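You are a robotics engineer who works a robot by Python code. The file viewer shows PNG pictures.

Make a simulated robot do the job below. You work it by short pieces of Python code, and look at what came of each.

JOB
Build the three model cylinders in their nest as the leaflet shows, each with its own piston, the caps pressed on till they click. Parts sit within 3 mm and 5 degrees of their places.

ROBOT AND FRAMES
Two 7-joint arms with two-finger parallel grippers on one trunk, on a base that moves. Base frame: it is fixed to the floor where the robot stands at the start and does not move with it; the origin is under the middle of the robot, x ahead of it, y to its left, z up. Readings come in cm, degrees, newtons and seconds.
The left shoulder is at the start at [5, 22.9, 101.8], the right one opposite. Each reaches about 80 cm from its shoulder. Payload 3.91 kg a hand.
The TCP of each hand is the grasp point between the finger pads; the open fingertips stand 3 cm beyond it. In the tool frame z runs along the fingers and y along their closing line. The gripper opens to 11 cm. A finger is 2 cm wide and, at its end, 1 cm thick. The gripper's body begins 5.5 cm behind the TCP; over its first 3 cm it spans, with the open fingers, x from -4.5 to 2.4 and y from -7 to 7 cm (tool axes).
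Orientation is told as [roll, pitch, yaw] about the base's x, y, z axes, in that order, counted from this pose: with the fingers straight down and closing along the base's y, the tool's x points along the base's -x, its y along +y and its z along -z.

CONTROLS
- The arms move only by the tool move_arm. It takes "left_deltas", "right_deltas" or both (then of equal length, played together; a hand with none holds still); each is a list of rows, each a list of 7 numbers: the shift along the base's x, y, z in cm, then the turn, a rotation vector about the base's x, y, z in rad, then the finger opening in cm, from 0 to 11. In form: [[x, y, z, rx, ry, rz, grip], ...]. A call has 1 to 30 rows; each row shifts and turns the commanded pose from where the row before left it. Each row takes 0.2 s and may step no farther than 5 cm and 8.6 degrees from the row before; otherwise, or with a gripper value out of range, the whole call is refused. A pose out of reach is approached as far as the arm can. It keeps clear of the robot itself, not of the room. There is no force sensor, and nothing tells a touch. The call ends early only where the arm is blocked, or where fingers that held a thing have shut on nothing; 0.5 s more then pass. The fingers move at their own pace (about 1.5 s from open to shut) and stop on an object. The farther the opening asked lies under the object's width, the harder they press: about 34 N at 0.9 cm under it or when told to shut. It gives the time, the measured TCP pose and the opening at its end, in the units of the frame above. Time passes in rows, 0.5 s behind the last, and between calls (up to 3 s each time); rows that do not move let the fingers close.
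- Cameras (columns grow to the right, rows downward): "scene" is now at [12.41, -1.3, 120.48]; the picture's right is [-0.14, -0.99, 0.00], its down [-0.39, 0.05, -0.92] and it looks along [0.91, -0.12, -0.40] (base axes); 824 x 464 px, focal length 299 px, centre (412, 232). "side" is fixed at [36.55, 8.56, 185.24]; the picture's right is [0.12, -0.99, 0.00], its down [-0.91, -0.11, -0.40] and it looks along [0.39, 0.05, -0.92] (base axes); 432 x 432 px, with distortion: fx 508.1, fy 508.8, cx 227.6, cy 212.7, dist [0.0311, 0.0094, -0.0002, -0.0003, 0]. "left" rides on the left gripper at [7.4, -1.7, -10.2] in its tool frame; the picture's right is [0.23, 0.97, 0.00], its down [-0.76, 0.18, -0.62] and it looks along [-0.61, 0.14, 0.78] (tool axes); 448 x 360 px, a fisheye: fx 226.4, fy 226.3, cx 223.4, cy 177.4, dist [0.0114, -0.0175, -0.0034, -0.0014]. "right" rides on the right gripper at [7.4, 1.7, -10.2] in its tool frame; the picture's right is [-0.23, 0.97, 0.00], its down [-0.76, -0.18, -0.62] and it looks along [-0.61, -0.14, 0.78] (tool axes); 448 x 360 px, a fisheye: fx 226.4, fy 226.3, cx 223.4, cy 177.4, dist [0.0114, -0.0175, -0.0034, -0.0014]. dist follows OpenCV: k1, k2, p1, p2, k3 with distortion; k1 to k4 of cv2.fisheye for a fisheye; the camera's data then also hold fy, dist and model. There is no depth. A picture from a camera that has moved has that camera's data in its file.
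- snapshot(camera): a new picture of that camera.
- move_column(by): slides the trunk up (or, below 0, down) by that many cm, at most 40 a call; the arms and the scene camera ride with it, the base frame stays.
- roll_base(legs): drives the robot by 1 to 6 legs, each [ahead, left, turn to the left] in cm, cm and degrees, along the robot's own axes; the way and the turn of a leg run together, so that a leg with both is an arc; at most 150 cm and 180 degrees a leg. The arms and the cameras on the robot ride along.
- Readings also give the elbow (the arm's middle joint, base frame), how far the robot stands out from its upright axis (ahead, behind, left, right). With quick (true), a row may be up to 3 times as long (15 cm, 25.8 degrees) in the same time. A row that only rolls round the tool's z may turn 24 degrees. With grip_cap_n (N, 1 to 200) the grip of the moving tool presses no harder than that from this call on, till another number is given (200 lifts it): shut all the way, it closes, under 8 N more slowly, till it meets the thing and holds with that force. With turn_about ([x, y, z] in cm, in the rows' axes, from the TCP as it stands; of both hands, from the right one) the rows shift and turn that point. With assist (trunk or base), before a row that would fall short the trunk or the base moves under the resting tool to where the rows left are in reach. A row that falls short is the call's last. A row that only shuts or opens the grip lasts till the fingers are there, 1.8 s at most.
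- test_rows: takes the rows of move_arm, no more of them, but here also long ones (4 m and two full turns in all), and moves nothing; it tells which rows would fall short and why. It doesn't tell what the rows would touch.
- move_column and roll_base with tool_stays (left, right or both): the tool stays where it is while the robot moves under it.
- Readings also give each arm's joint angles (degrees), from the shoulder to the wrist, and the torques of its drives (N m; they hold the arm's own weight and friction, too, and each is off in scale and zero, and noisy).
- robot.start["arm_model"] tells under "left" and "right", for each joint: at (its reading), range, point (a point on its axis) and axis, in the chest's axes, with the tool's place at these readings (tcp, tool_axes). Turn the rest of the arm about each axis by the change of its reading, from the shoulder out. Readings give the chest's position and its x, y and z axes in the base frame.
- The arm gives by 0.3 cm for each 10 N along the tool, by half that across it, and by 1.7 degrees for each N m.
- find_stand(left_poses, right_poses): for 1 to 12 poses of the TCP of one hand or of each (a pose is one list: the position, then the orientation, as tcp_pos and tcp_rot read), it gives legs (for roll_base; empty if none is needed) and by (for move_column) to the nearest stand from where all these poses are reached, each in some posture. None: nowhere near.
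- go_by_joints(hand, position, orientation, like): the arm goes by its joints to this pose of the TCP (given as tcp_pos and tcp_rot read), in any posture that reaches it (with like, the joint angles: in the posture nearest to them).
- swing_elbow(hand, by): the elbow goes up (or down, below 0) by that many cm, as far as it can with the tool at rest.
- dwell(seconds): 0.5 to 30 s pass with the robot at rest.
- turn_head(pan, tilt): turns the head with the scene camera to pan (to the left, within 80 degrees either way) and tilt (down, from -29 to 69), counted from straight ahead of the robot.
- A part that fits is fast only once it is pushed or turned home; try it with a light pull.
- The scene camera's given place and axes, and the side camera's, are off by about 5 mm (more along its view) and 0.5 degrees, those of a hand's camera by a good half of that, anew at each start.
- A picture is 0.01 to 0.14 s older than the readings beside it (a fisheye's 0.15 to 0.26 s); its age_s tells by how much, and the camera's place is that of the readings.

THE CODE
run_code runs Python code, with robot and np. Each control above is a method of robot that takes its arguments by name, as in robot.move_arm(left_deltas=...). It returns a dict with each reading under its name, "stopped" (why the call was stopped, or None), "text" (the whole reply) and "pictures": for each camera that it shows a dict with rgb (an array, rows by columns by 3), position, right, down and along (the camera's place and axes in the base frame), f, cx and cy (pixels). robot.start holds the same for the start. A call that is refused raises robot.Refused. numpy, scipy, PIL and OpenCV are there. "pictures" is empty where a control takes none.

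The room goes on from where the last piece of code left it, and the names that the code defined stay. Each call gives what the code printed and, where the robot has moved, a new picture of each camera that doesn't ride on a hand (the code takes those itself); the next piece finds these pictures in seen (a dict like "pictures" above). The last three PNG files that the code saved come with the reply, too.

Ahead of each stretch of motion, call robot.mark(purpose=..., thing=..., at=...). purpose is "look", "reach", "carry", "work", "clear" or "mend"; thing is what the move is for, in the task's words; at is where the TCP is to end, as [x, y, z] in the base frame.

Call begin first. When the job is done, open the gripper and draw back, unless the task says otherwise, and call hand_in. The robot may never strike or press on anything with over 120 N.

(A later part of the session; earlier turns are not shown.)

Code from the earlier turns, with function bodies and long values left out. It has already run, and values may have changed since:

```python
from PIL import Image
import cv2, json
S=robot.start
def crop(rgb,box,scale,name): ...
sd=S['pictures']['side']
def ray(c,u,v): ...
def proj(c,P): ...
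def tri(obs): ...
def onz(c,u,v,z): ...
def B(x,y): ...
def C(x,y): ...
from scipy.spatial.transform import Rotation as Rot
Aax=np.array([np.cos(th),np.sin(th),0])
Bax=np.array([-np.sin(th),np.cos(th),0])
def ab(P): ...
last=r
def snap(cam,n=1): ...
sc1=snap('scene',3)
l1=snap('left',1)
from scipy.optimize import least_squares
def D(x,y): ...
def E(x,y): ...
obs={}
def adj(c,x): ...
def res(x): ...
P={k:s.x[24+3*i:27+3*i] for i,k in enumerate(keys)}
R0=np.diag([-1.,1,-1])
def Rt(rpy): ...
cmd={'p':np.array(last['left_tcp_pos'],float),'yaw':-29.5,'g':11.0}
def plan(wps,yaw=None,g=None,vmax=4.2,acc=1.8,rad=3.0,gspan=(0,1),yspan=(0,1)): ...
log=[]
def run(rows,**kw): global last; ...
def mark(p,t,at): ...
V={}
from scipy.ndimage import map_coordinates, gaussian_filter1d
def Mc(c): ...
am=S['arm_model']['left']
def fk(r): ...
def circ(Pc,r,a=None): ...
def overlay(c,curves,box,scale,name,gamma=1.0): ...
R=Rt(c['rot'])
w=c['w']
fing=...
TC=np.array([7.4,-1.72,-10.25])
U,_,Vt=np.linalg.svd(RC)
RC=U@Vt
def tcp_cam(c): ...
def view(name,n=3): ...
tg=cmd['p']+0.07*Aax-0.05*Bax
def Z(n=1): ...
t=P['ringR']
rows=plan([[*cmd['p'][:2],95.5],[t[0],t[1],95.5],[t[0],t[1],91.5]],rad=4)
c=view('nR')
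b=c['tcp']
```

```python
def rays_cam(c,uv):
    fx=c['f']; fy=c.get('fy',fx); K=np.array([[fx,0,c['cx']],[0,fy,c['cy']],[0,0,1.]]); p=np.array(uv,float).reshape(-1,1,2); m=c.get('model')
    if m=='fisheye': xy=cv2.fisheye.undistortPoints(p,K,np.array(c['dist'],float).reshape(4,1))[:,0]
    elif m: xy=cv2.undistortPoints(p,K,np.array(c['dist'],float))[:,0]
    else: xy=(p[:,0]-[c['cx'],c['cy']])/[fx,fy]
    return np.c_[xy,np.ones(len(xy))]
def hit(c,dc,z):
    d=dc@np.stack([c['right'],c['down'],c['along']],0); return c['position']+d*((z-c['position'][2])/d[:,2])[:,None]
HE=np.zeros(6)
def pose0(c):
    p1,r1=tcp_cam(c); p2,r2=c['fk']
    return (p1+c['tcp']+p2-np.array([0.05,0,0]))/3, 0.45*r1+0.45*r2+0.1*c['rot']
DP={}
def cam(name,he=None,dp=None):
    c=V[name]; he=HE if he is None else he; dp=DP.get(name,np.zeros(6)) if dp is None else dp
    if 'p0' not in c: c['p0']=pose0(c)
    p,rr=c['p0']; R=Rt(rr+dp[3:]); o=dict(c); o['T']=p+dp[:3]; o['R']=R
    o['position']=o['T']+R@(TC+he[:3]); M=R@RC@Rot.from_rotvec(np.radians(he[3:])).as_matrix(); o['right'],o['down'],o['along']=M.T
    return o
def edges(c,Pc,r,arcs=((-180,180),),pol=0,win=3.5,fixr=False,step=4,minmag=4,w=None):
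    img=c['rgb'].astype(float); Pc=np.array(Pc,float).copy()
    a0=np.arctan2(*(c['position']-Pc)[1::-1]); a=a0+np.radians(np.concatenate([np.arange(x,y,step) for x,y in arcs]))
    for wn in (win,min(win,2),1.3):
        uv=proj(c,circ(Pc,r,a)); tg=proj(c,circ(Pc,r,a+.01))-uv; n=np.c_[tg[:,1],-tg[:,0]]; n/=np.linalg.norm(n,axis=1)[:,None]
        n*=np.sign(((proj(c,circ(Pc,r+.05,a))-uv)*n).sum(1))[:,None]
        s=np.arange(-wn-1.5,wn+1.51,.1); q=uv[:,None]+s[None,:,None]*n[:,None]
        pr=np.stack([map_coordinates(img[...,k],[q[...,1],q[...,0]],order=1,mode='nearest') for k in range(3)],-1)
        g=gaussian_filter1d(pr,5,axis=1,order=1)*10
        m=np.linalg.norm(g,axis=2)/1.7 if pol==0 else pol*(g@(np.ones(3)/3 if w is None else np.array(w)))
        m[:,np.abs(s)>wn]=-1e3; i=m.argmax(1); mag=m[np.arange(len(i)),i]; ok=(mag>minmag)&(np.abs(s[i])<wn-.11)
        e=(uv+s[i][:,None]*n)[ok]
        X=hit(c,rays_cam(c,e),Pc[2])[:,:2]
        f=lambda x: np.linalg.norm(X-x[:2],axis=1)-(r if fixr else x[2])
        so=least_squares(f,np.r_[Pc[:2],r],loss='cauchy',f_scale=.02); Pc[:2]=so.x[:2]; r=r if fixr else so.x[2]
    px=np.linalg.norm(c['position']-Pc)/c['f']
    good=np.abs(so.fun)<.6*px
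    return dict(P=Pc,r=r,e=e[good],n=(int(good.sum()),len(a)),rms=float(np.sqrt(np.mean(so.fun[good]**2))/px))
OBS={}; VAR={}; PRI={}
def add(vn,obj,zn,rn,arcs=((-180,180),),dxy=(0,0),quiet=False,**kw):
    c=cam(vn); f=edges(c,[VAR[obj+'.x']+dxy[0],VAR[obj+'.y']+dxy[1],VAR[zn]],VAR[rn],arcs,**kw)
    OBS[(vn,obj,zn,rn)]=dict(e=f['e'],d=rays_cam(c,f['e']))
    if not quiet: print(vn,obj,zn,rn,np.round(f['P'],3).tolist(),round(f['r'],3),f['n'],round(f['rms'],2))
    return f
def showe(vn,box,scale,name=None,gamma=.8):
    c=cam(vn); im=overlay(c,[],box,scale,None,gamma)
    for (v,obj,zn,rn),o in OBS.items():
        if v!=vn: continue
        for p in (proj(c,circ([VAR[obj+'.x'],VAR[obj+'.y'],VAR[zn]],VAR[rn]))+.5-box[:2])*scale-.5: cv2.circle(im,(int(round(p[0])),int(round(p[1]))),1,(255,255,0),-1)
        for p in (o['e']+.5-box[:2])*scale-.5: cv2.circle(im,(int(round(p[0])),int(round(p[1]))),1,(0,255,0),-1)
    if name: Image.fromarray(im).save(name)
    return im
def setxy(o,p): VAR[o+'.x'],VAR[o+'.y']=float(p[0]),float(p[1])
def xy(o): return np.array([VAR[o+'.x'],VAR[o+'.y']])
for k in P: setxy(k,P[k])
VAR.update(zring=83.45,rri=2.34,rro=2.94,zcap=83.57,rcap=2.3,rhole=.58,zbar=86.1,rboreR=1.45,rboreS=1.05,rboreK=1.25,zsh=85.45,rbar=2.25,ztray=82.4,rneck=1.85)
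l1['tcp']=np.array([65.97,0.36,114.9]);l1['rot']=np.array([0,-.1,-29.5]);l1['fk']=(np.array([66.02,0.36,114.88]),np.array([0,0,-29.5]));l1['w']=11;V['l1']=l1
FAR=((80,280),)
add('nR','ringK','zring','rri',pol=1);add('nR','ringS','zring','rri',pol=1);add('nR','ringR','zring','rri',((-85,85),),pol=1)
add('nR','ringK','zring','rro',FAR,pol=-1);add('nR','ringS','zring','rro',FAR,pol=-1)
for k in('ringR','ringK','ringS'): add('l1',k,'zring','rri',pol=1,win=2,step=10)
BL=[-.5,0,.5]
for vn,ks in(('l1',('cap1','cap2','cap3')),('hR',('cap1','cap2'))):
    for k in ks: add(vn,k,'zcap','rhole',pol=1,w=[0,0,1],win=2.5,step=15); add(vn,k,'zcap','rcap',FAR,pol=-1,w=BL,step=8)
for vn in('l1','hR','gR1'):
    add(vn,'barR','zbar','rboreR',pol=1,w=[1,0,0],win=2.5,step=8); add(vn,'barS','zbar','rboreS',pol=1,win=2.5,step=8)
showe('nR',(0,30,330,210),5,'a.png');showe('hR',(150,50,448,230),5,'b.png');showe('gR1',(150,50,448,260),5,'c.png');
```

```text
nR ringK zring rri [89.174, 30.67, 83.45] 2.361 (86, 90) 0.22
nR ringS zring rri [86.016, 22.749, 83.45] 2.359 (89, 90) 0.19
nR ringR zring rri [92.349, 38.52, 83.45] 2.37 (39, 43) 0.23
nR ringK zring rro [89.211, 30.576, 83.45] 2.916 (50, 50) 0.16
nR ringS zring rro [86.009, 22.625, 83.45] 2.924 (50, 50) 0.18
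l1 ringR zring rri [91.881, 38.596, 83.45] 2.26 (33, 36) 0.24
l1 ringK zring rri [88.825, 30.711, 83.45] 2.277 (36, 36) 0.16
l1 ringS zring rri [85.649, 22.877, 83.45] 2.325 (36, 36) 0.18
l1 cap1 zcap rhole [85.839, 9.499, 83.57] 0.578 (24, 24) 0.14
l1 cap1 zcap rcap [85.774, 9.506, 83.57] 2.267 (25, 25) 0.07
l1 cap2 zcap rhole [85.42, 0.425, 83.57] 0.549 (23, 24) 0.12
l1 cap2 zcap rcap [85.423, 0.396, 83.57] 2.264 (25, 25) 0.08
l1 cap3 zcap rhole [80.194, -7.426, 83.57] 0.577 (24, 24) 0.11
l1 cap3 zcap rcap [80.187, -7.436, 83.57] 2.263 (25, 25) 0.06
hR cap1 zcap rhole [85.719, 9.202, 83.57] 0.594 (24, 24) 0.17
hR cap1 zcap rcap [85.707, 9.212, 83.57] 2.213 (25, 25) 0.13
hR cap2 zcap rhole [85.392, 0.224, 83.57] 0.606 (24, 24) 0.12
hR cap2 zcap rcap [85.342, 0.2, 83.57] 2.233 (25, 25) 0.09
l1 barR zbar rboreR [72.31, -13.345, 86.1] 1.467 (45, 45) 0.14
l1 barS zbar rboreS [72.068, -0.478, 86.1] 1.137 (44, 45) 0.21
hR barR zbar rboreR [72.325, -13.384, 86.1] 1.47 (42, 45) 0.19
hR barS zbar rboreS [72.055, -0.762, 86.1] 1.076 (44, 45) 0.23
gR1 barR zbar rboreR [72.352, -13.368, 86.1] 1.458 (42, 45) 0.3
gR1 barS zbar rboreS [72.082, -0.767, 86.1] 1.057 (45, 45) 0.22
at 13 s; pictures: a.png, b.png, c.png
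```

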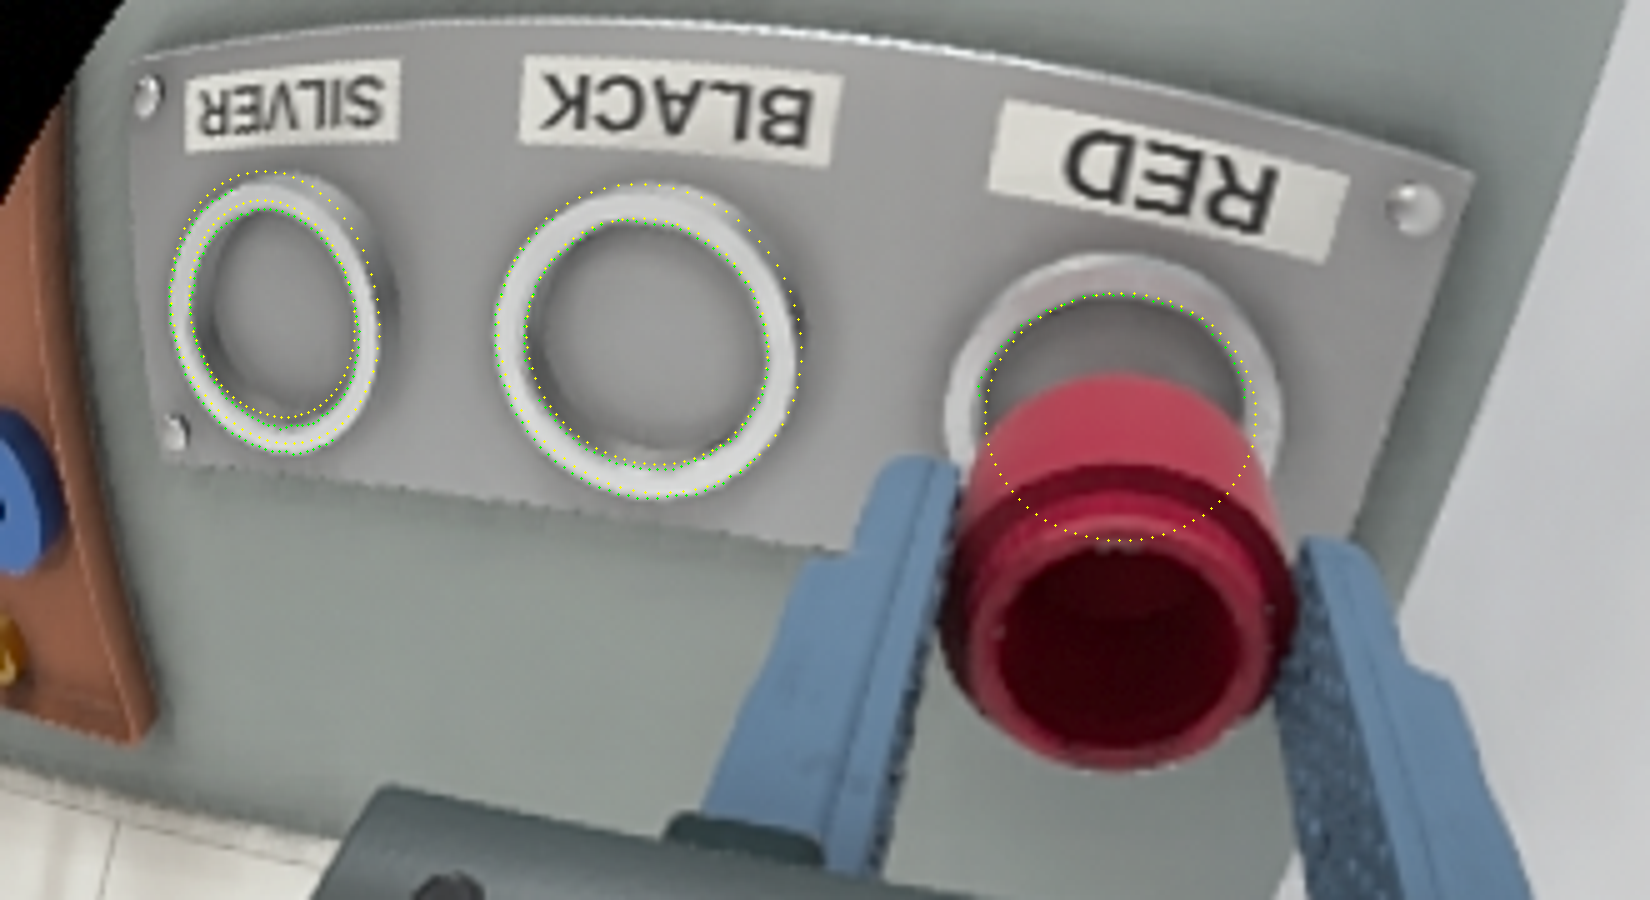

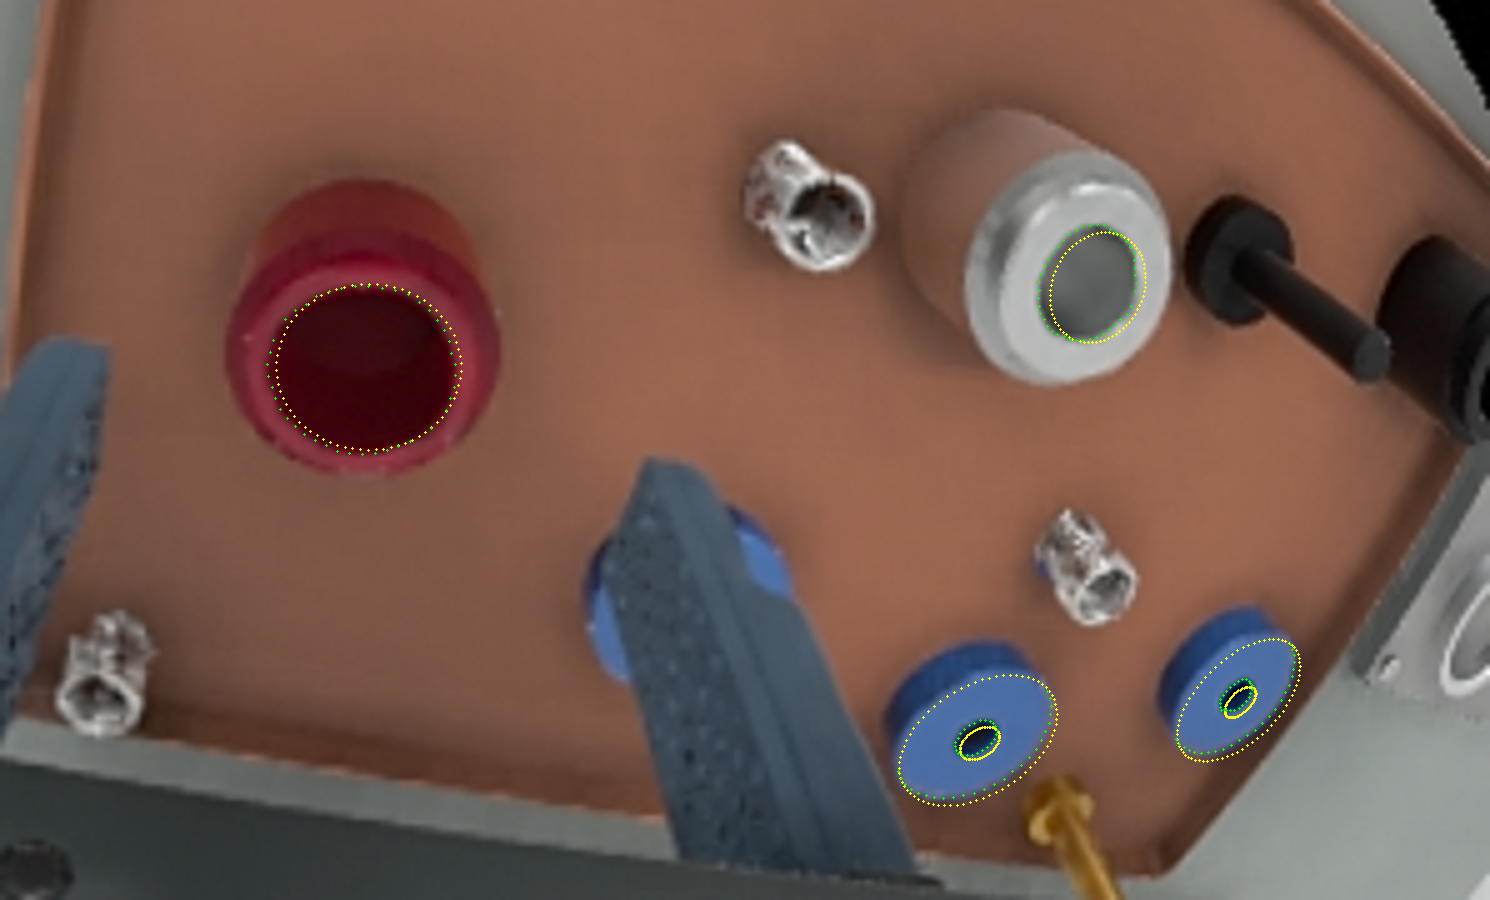

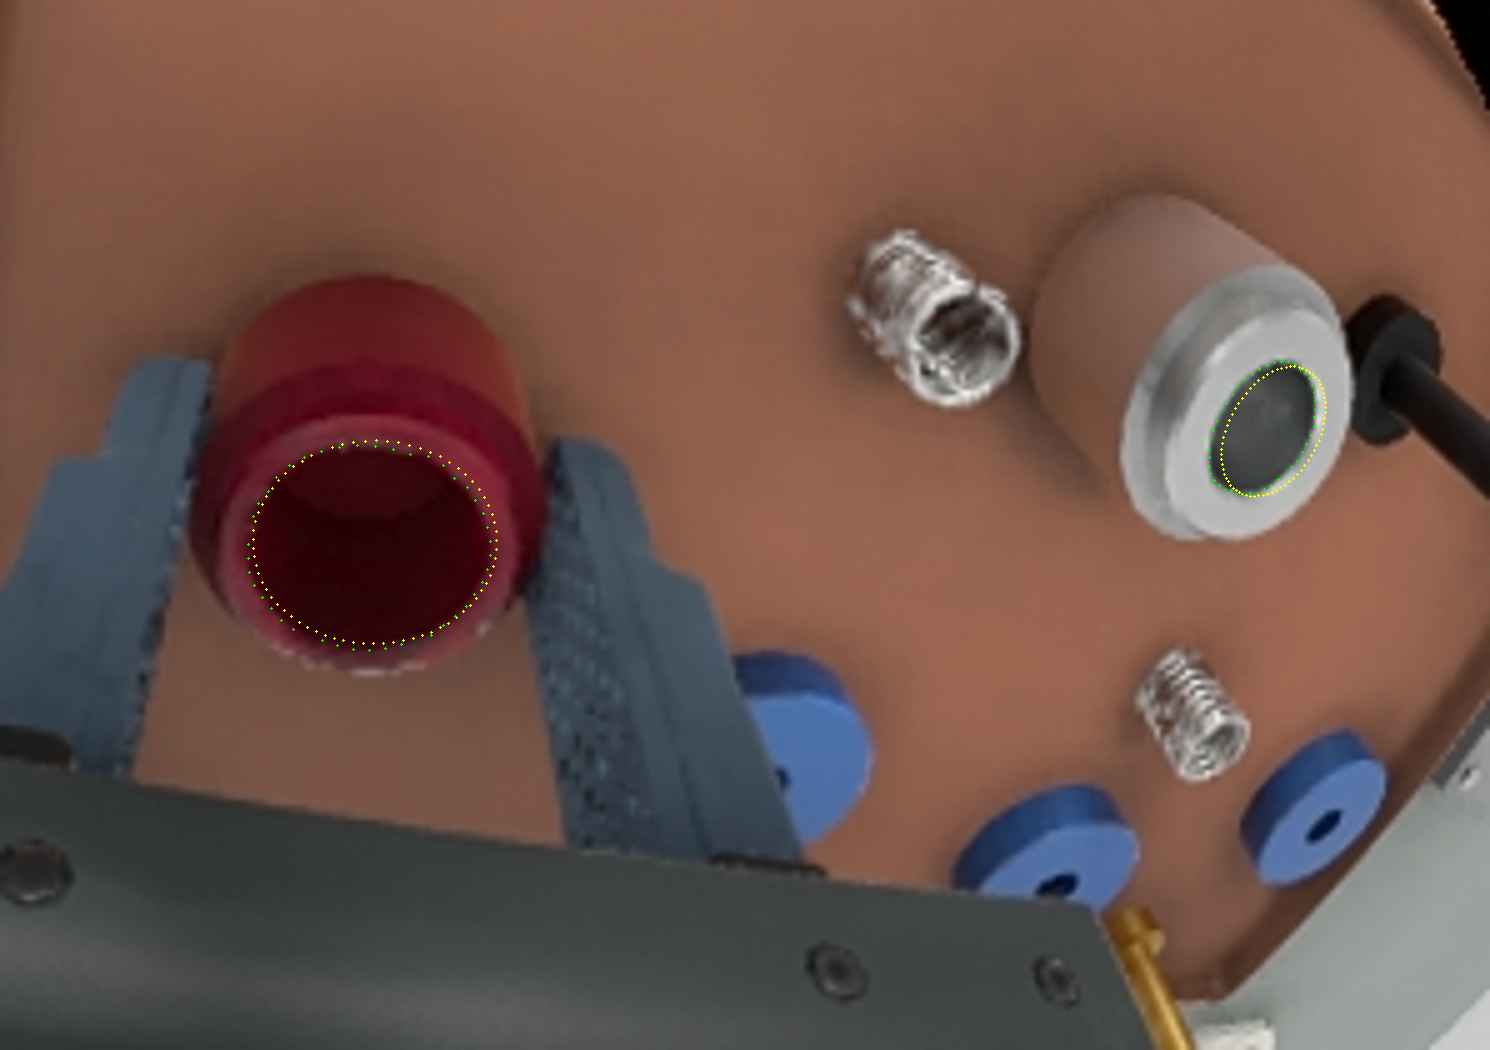

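```python
from scipy.sparse import lil_matrix
FIX={'sd':sd,'sc1':sc1}
FOBS=[(c,k,{'r':'zring','c':'zcap','b':'zbar'}[k[0]],u,v) for k in ('ringR','ringK','ringS','cap1','cap2','cap3','barS','barR','barK') for c,u,v in obs[k] if c in FIX]
FX={'sd':np.zeros(6),'sc1':np.zeros(6)}
def ba(show=True,views=None):
    global HE
    vs=sorted({k[0] for k in OBS}); names=sorted({n for k in OBS for n in (k[1]+'.x',k[1]+'.y',k[2],k[3])}|{n for f in FOBS for n in (f[1]+'.x',f[1]+'.y',f[2])})
    ix={n:18+6*len(vs)+i for i,n in enumerate(names)}
    x0=np.r_[HE,FX['sd'],FX['sc1'],np.concatenate([DP.get(v,np.zeros(6)) for v in vs]),[VAR[n] for n in names]]
    sp=np.array([.045]*3+[.06]*3)
    def res(x,dep=None):
        cc={v:cam(v,x[:6],x[18+6*i:24+6*i]) for i,v in enumerate(vs)}
        r=[x[:6]/.22,x[6:18]/.45]; d=[list(range(6)),list(range(6,18))]
        for i in range(len(vs)): r.append(x[18+6*i:24+6*i]/sp); d.append(list(range(18+6*i,24+6*i)))
        for (v,obj,zn,rn),o in OBS.items():
            c=cc[v]; Pc=x[[ix[obj+'.x'],ix[obj+'.y'],ix[zn]]]; X=hit(c,o['d'],Pc[2]); px=np.linalg.norm(c['position']-Pc)/c['f']
            r.append((np.linalg.norm(X-Pc,axis=1)-x[ix[rn]])/px/(.3*np.sqrt(max(len(X),6)/6))); i=vs.index(v)
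            d.append(list(range(6))+list(range(18+6*i,24+6*i))+[ix[obj+'.x'],ix[obj+'.y'],ix[zn],ix[rn]])
        fc={'sd':adj(sd,x[6:12]),'sc1':adj(sc1,x[12:18])}
        for c,k,zn,u,v in FOBS:
            j=[ix[k+'.x'],ix[k+'.y'],ix[zn]]; r.append((proj(fc[c],x[j])[0]-[u,v])/.35); d.append(list(range(6,18))+j)
        for n,(m,s_) in PRI.items():
            if n in ix: r.append(np.array([(x[ix[n]]-m)/s_])); d.append([ix[n]])
        if dep: return r,d
        return np.concatenate(r)
    r,d=res(x0,1); Sp=lil_matrix((sum(map(len,r)),len(x0)),dtype=int); k=0
    for a,b in zip(r,d): Sp[np.ix_(range(k,k+len(a)),b)]=1; k+=len(a)
    from scipy.optimize._numdiff import approx_derivative, group_columns
    grp=group_columns(Sp); x=x0.copy()
    for it in range(4):
        J=approx_derivative(res,x,method='2-point',sparsity=(Sp,grp)).toarray(); x-=np.linalg.solve(J.T@J+1e-4*np.eye(len(x)),J.T@res(x))
    sdv=np.sqrt(np.diag(np.linalg.inv(J.T@J+1e-4*np.eye(len(x)))))
    HE=x[:6]; FX['sd']=x[6:12]; FX['sc1']=x[12:18]
    for i,v in enumerate(vs): DP[v]=x[18+6*i:24+6*i]
    for n in names: VAR[n]=float(x[ix[n]])
    print('chi2',round(float((res(x)**2).sum()),1),'HE',HE,sdv[:6])
    if show:
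        print({v:DP[v] for v in vs}); print(' '.join(f'{n}={VAR[n]:.3f}({sdv[ix[n]]:.2f})' for n in names))
ba()
# held barrel in the tool frame, from the grasp view
g=cam('gR1'); hb=g['R'].T@(np.r_[xy('barR'),VAR['zbar']]-g['T']); print('barrel top in tool',hb)
n=cam('nR'); Pb=n['T']+n['R']@hb
f=edges(n,Pb,VAR['rboreR'],pol=1,w=[1,0,0]); print(Pb,f['P'],f['r'],f['n'])
for h in (3.6,3.7,3.8):
    f2=edges(n,Pb-[0,0,h],2.25,((-70,70),),pol=0); print(h,f2['P'],f2['r'],f2['n'])
for h in (.5,.6,.7):
    f2=edges(n,Pb-[0,0,h],2.25,((-60,60),),pol=1); print(h,f2['P'],f2['r'],f2['n'])
print('ring',xy('ringR'),'T',n['T'],np.linalg.norm(xy('ringR')-xy('ringK')),np.linalg.norm(xy('ringS')-xy('ringK')))
```

```text
chi2 100.4 HE [-0.1   0.06 -0.07 -0.18  0.04  0.29] [0.19 0.19 0.19 0.11 0.07 0.07]
{'gR1': array([-0.02, -0.01, -0.01, -0.  , -0.  ,  0.  ]), 'hR': array([ 0.01, -0.  ,  0.04,  0.02,  0.01,  0.01]), 'l1': array([ 0.02, -0.02, -0.03, -0.02, -0.03, -0.01]), 'nR': array([-0.  ,  0.02,  0.  ,  0.02,  0.02, -0.01])}
barK.x=74.933(0.19) barK.y=14.282(0.20) barR.x=72.631(0.19) barR.y=-13.371(0.20) barS.x=72.424(0.19) barS.y=-0.491(0.19) cap1.x=86.282(0.19) cap1.y=9.517(0.20) cap2.x=85.868(0.19) cap2.y=0.382(0.20) cap3.x=80.541(0.19) cap3.y=-7.458(0.20) rboreR=1.490(0.01) rboreS=1.096(0.01) rcap=2.254(0.01) rhole=0.594(0.01) ringK.x=89.317(0.20) ringK.y=30.759(0.20) ringR.x=92.486(0.20) ringR.y=38.602(0.20) ringS.x=86.123(0.19) ringS.y=22.892(0.20) rri=2.343(0.01) rro=2.955(0.01) zbar=85.967(0.20) zcap=83.568(0.21) zring=83.562(0.20)
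barrel top in tool [-0.26  0.1   1.02]
[92.62 38.64 90.45] [92.63 38.63 90.45] 1.4880404261619098 (84, 90)
3.6 [92.66 38.63 86.85] 2.284152344960578 (33, 35)
3.7 [92.71 38.62 86.75] 2.2977062383393276 (33, 35)
3.8 [92.77 38.61 86.65] 2.31481050578767 (33, 35)
0.5 [92.6  38.63 89.95] 2.2841437112992677 (30, 30)
0.6 [92.66 38.62 89.85] 2.299926706136323 (30, 30)
0.7 [92.73 38.61 89.75] 2.319236269232731 (30, 30)
ring [92.49 38.6 ] T [92.34 38.65 91.47] 8.458641923828694 8.490893453970568
at 13 s; pictures: none, as the robot has not moved
```

```python
r=run(plan([cmd['p']+[-.10,-.03,-2.8]],acc=1.2)+Z(2)); c=view('nR2')
add('nR2','ringK','zring','rri',pol=1);add('nR2','ringS','zring','rri',pol=1);add('nR2','ringR','zring','rri',((-60,60),),pol=1,win=2)
add('nR2','ringK','zring','rro',FAR,pol=-1);add('nR2','ringS','zring','rro',FAR,pol=-1)
showe('nR2',(130,70,320,200),8,'a.png');
```

```text
n 5 stopped None t 13.6 cmd [92.22 38.64 88.7 ] -22.5 got [92.24, 38.41, 88.9] [0.2, 0.2, -22.8] w 4.44
   q [116.4, 89.6, -105.5, 77.3, 87.6, -100.8, -5.8] tau [6.98, -5.09, 6.64, 0.32, -0.01, -0.08, 0.02] elbow [63.44, 45.18, 102.22] chest [30.78, 1.76, 101.86]
nR2 cmd [92.22 38.64 88.7 ] read [92.24 38.41 88.9 ] [  0.2   0.2 -22.8] cam [92.43 38.37 88.82] [  0.13   0.19 -22.61] fk [92.35 38.43 88.82] [  0.13   0.14 -22.79]
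nR2 ringK zring rri [89.398, 30.769, 83.562] 2.357 (86, 90) 0.23
nR2 ringS zring rri [86.193, 22.892, 83.562] 2.343 (78, 90) 0.24
nR2 ringR zring rri [92.658, 38.597, 83.562] 2.419 (27, 30) 0.23
nR2 ringK zring rro [89.436, 30.676, 83.562] 2.923 (50, 50) 0.18
nR2 ringS zring rro [86.216, 22.763, 83.562] 2.918 (50, 50) 0.17
at 14 s; pictures: scene, side, a.png
```

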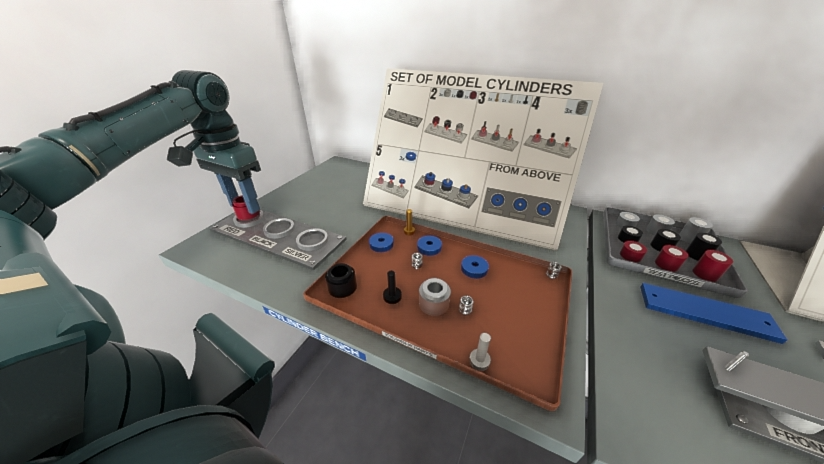

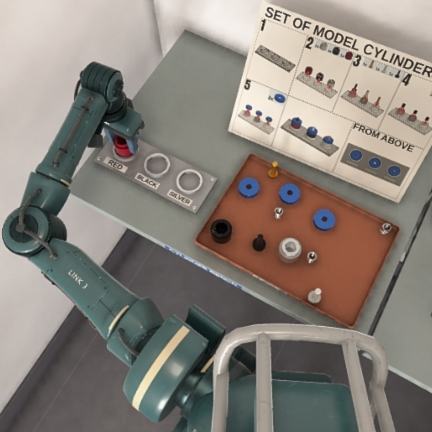

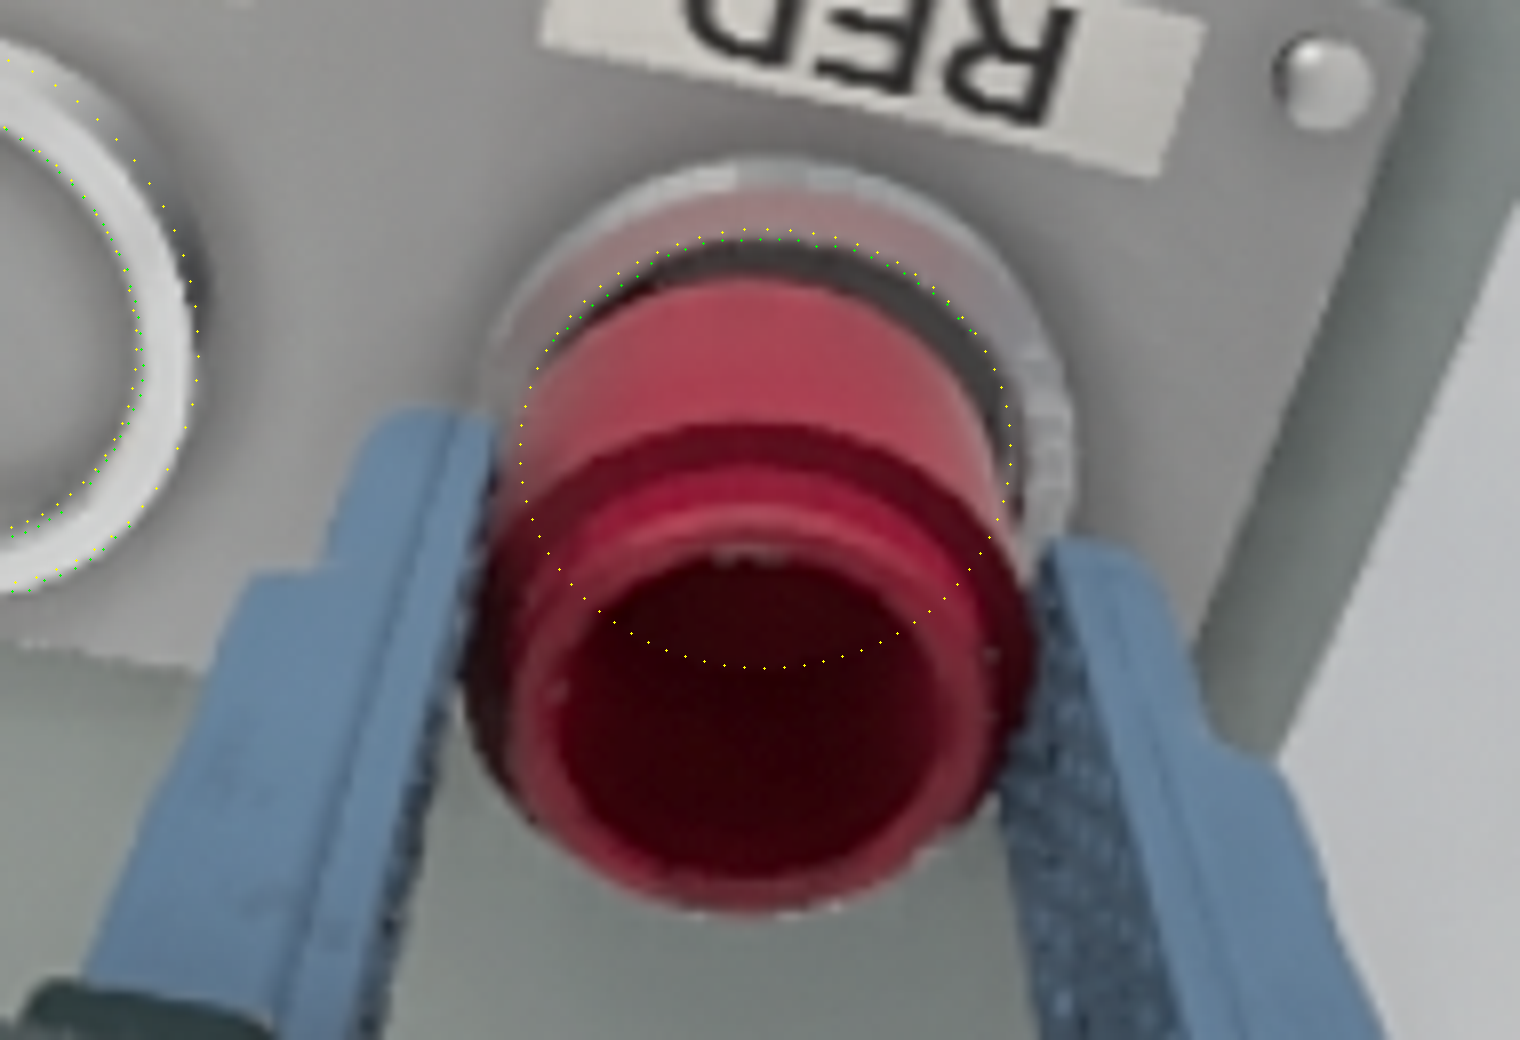

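```python
c2=snap('left');print(c2['position'],V['nR2']['position'],np.abs(c2['rgb'].astype(int)-V['nR2']['rgb']).mean())
ba()
n=cam('nR2');g=cam('gR1'); hb=g['R'].T@(np.r_[xy('barR'),VAR['zbar']]-g['T']);Pb=n['T']+n['R']@hb
f=edges(n,Pb,VAR['rboreR'],pol=1,w=[1,0,0]); print(Pb,f['P'],f['r'],f['n'])
for h in (3.5,3.6,3.7):
    f2=edges(n,Pb-[0,0,h],2.25,((-60,60),),pol=0,fixr=True); print(h,f2['P'],f2['r'],f2['n'])
print('ring',xy('ringR'),'T',n['T'])
for l in log: print(l[0],l[2]['left_joint angles'])
```

```text
[84.96 39.59 99.09] [84.96 39.59 99.09] 1.3679625496031746
chi2 140.8 HE [-0.11  0.08 -0.07 -0.14  0.06  0.34] [0.19 0.19 0.19 0.1  0.07 0.06]
{'gR1': array([-0.02,  0.  , -0.02, -0.  , -0.  ,  0.01]), 'hR': array([0.01, 0.  , 0.04, 0.01, 0.01, 0.01]), 'l1': array([ 0.03, -0.02, -0.02, -0.03, -0.04, -0.02]), 'nR': array([ 0.03,  0.03,  0.02,  0.02,  0.01, -0.01]), 'nR2': array([-0.04, -0.01, -0.02,  0.02,  0.03, -0.01])}
barK.x=74.956(0.19) barK.y=14.311(0.20) barR.x=72.634(0.19) barR.y=-13.344(0.20) barS.x=72.438(0.19) barS.y=-0.464(0.19) cap1.x=86.301(0.19) cap1.y=9.540(0.20) cap2.x=85.875(0.19) cap2.y=0.402(0.19) cap3.x=80.544(0.19) cap3.y=-7.432(0.20) rboreR=1.489(0.01) rboreS=1.096(0.01) rcap=2.254(0.01) rhole=0.594(0.01) ringK.x=89.360(0.19) ringK.y=30.789(0.19) ringR.x=92.539(0.19) ringR.y=38.632(0.19) ringS.x=86.161(0.19) ringS.y=22.924(0.20) rri=2.346(0.01) rro=2.961(0.01) zbar=85.964(0.20) zcap=83.566(0.21) zring=83.555(0.19)
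[92.57 38.41 87.8 ] [92.58 38.4  87.8 ] 1.4859126837777974 (75, 90)
3.5 [92.53 38.43 84.3 ] 2.25 (30, 30)
3.6 [92.57 38.43 84.2 ] 2.25 (30, 30)
3.7 [92.6  38.42 84.1 ] 2.25 (30, 30)
ring [92.54 38.63] T [92.29 38.4  88.83]
[ 72.3  -13.28  92.5 ] [115.5, 26.1, -104.8, 99.4, 112.2, -83.7, 75.9]
[ 72.4  -13.35  86.8 ] [110.5, 25.9, -107.5, 101.2, 106.9, -78.9, 78.1]
[ 72.4  -13.35  86.8 ] [110.4, 25.9, -107.4, 101.1, 106.8, -79.0, 77.7]
[92.32 38.67 91.5 ] [119.4, 88.3, -104.1, 75.4, 86.8, -105.1, -6.6]
[92.22 38.64 88.7 ] [116.4, 89.6, -105.5, 77.3, 87.6, -100.8, -5.8]
at 14 s; pictures: none, as the robot has not moved
```

```python
def fitz(c,e,Pxy,r,z0):
    d=rays_cam(c,e); so=least_squares(lambda z: np.linalg.norm(hit(c,d,z[0])[:,:2]-Pxy,axis=1)-r,[z0],loss='cauchy',f_scale=.03); return so.x[0]
for vn in('nR','nR2'):
  for k in('ringK','ringS'):
    n=cam(vn); f=edges(n,[*xy(k),82.85],2.35,((140,220),),pol=-1,win=2.5,fixr=True,minmag=2); print(vn,k,fitz(n,f['e'],xy(k),2.35,82.8))
  f=edges(n,[*xy('ringR'),82.85],2.95,((-40,40),),pol=-1,win=2.5,fixr=True,minmag=2); print(vn,fitz(n,f['e'],xy('ringR'),2.95,82.8))
r=run([[-.02,.12,-.2,0,0,0,0],[-.01,.09,-.2,0,0,0,0]]+Z(2)); c=view('nR3')
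add('nR3','ringK','zring','rri',pol=1);add('nR3','ringS','zring','rri',pol=1)
add('nR3','ringK','zring','rro',FAR,pol=-1);add('nR3','ringS','zring','rro',FAR,pol=-1)
ba(False);n=cam('nR3');print(n['T']+n['R']@hb,xy('ringR'))
showe('nR3',(130,70,320,200),8,'a.png');
```

```text
nR ringK 82.73484970066453
nR ringS 82.71802910636171
nR 83.14928241830223
nR2 ringK 82.73947216344712
nR2 ringS 82.71799159463812
nR2 83.08996390469099
n 4 stopped None t 14.5 cmd [92.19 38.85 88.3 ] -22.5 got [92.21, 38.74, 88.29] [0.2, 0.1, -22.8] w 4.44
   q [116.0, 90.1, -105.6, 77.3, 87.6, -100.3, -6.1] tau [6.26, -5.95, 6.37, 0.1, 0.03, -0.04, 0.03] elbow [63.54, 45.35, 102.31] chest [30.78, 1.76, 101.86]
nR3 cmd [92.19 38.85 88.3 ] read [92.21 38.74 88.29] [  0.2   0.1 -22.8] cam [92.21 38.69 88.35] [  0.07   0.08 -22.61] fk [92.23 38.76 88.4 ] [  0.03   0.17 -22.64]
nR3 ringK zring rri [89.342, 30.899, 83.555] 2.341 (76, 90) 0.24
nR3 ringS zring rri [86.161, 23.065, 83.555] 2.326 (85, 90) 0.2
nR3 ringK zring rro [89.37, 30.803, 83.555] 2.904 (50, 50) 0.15
nR3 ringS zring rro [86.167, 22.926, 83.555] 2.9 (50, 50) 0.18
chi2 179.3 HE [-0.13  0.09 -0.06 -0.11  0.09  0.34] [0.19 0.19 0.19 0.1  0.07 0.06]
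[92.49 38.7  87.36] [92.55 38.67]
at 15 s; pictures: scene, side, a.png
```

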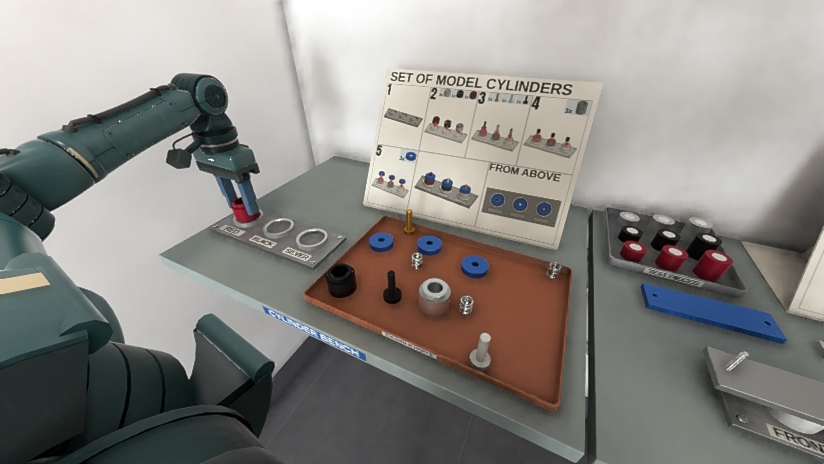

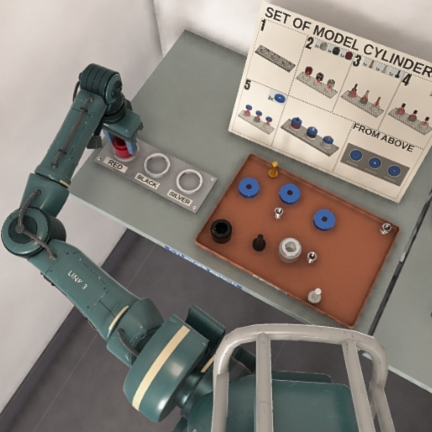

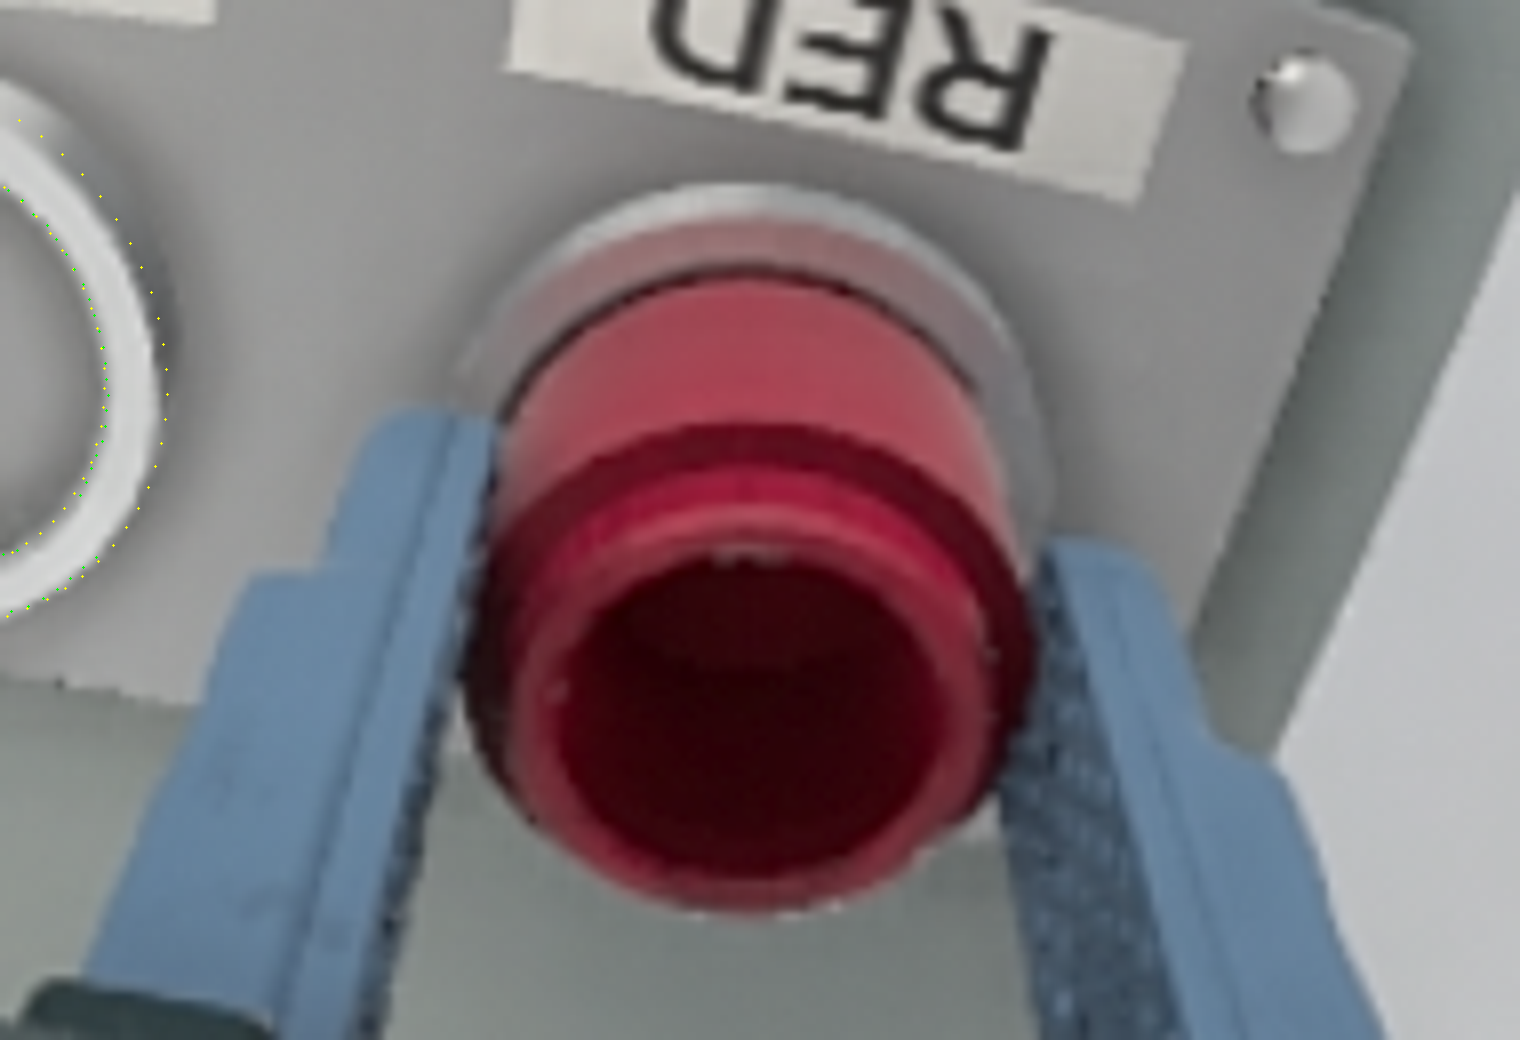

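```python
r=run([[.01,0,-.3,0,0,0,0],[0,0,-.3,0,0,0,0],[0,0,-.3,0,0,0,0],[0,0,-.17,0,0,0,0]]+Z(1)); c=view('nR4')
n=cam('nR4');print(n['T']+n['R']@hb,xy('ringR'))
f=edges(n,n['T']+n['R']@hb,VAR['rboreR'],pol=1,w=[1,0,0]); print(f['P'],f['r'],f['n'])
showe('nR4',(130,70,320,200),8,'a.png');
```

```text
n 5 stopped None t 15.6 cmd [92.2  38.85 87.23] -22.5 got [92.27, 38.84, 87.51] [-0.1, 0.0, -22.8] w 4.44
   q [114.9, 90.4, -106.2, 77.4, 87.9, -98.5, -6.3] tau [5.18, -3.39, 5.42, -0.4, -0.44, -0.33, 0.07] elbow [63.38, 45.43, 102.23] chest [30.76, 1.73, 101.87]
nR4 cmd [92.2  38.85 87.23] read [92.27 38.84 87.51] [ -0.1   0.  -22.8] cam [92.23 38.7  87.48] [ -0.03  -0.04 -22.81] fk [92.28 38.81 87.45] [  0.04   0.05 -22.73]
[92.53 38.79 86.46] [92.55 38.67]
[92.55 38.79 86.46] 1.4825608704183317 (77, 90)
at 16 s; pictures: scene, side, a.png
```

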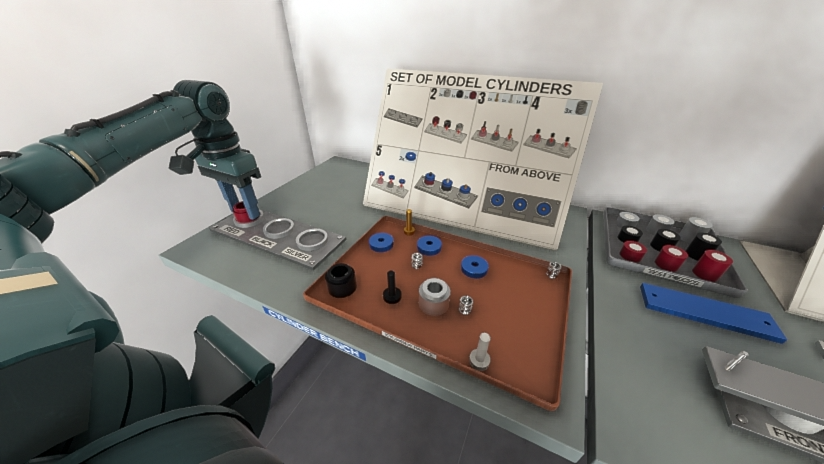

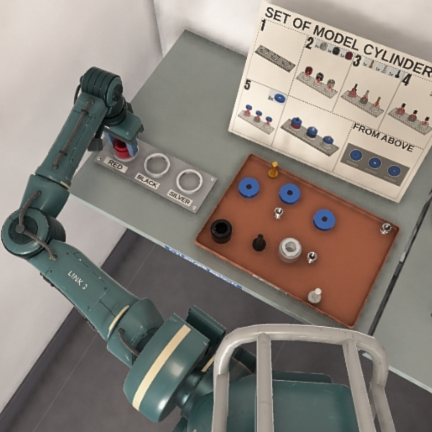

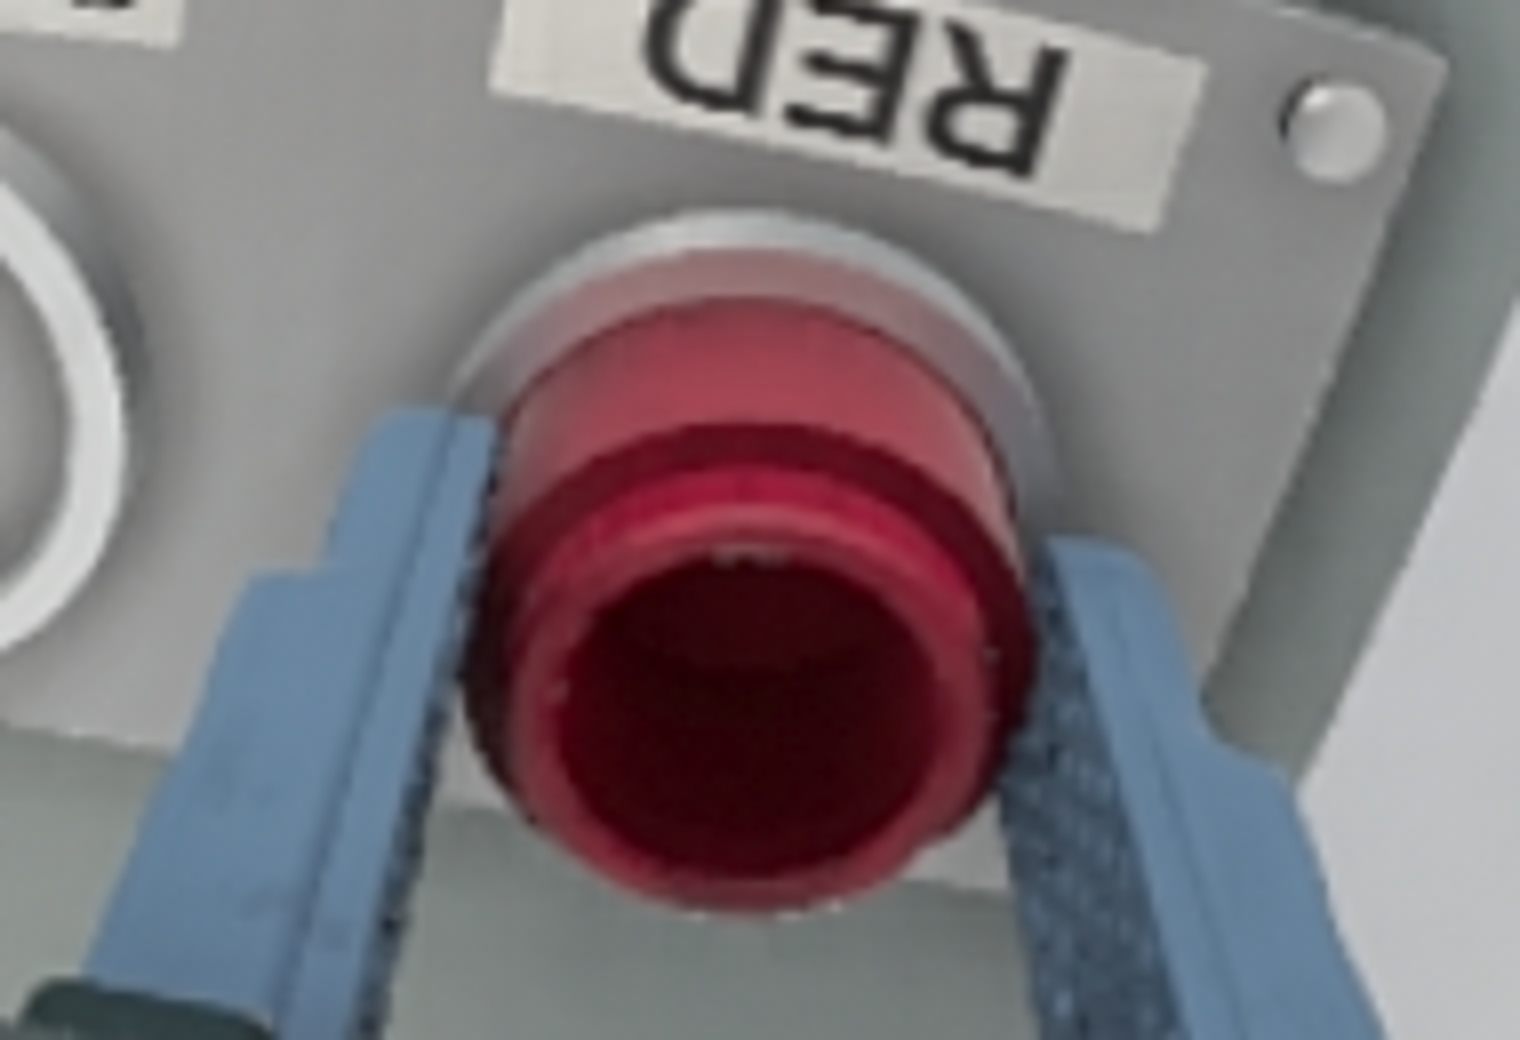

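```python
FC=[(5.82,-1,1,130+258/5-.5,80+207/5-.5),(5.82,1,1,130+700/5-.5,80+299/5-.5),(5.82,1,-1,130+665/5-.5,80+398/5-.5),
(11,-1,1,432/3-.5,346/3-.5),(11,1,1,914/3-.5,443/3-.5),(11,1,-1,885/3-.5,498/3-.5),(4.44,-1,1,130+497/8-.5,70+420/8-.5),(4.44,1,1,130+1050/8-.5,70+540/8-.5)]
def toolcam(he):
    o=dict(l1); o['position']=TC+he[:3]; o['right'],o['down'],o['along']=(RC@Rot.from_rotvec(np.radians(he[3:])).as_matrix()).T; return o
def rf(x):
    o=toolcam(np.r_[x[:3],HE[3:]]); return np.concatenate([proj(o,[sx*x[4],sy*(w/2+x[3]),3])[0]-[u,v] for w,sy,sx,u,v in FC])
so=least_squares(rf,[0,0,0,0,1]);print(so.x,so.fun,HE)
mark('clear','red barrel',cmd['p']+[0,0,7])
r=run([[0,0,.1,0,0,0,6.0]])
t=xy('barK')-[.25,.05]
rows=plan([[*cmd['p'][:2],94.5],[*t,94.5],[*t,91.0]],g=6.4,rad=3.5)
mark('reach','black barrel',[*t,87])
r=run(rows+Z(1)); c=view('hK')
showe('hK',(0,0,448,260),3.5,'a.png',gamma=.6);
```

```text
[-0.13 -0.06 -0.08  0.11  0.84] [ 0.21  0.01  0.76 -0.34  0.02 -0.15 -0.48 -0.12 -0.7  -0.16  0.01  0.17
  0.13  0.77 -0.   -0.22] [-0.13  0.09 -0.06 -0.11  0.09  0.34]
n 1 stopped None t 16.3 cmd [92.2  38.85 87.33] -22.5 got [92.11, 38.69, 87.39] [0.0, 0.0, -22.8] w 5.97
   q [114.8, 90.6, -106.2, 77.7, 87.9, -98.5, -6.2] tau [6.52, -5.76, 6.28, 0.0, 0.05, -0.03, 0.04] elbow [63.18, 45.69, 101.96] chest [30.77, 1.76, 101.86]
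n 13 stopped None t 19.6 cmd [74.7  14.28 91.  ] -22.5 got [74.8, 14.2, 90.9] [0.1, 0.0, -22.3] w 5.97
   q [114.9, 81.7, -99.3, 129.1, 102.4, -99.6, 55.4] tau [6.78, -2.81, 5.42, -1.55, 0.07, 0.02, 0.0] elbow [66.68, 42.83, 104.69] chest [30.71, 1.7, 102.12]
hK cmd [74.7  14.28 91.  ] read [74.8 14.2 90.9] [  0.1   0.  -22.3] cam [74.82 14.13 90.84] [  0.14   0.01 -22.2 ] fk [74.76 14.24 90.97] [  0.06  -0.12 -22.3 ]
at 20 s; pictures: scene, side, a.png
```

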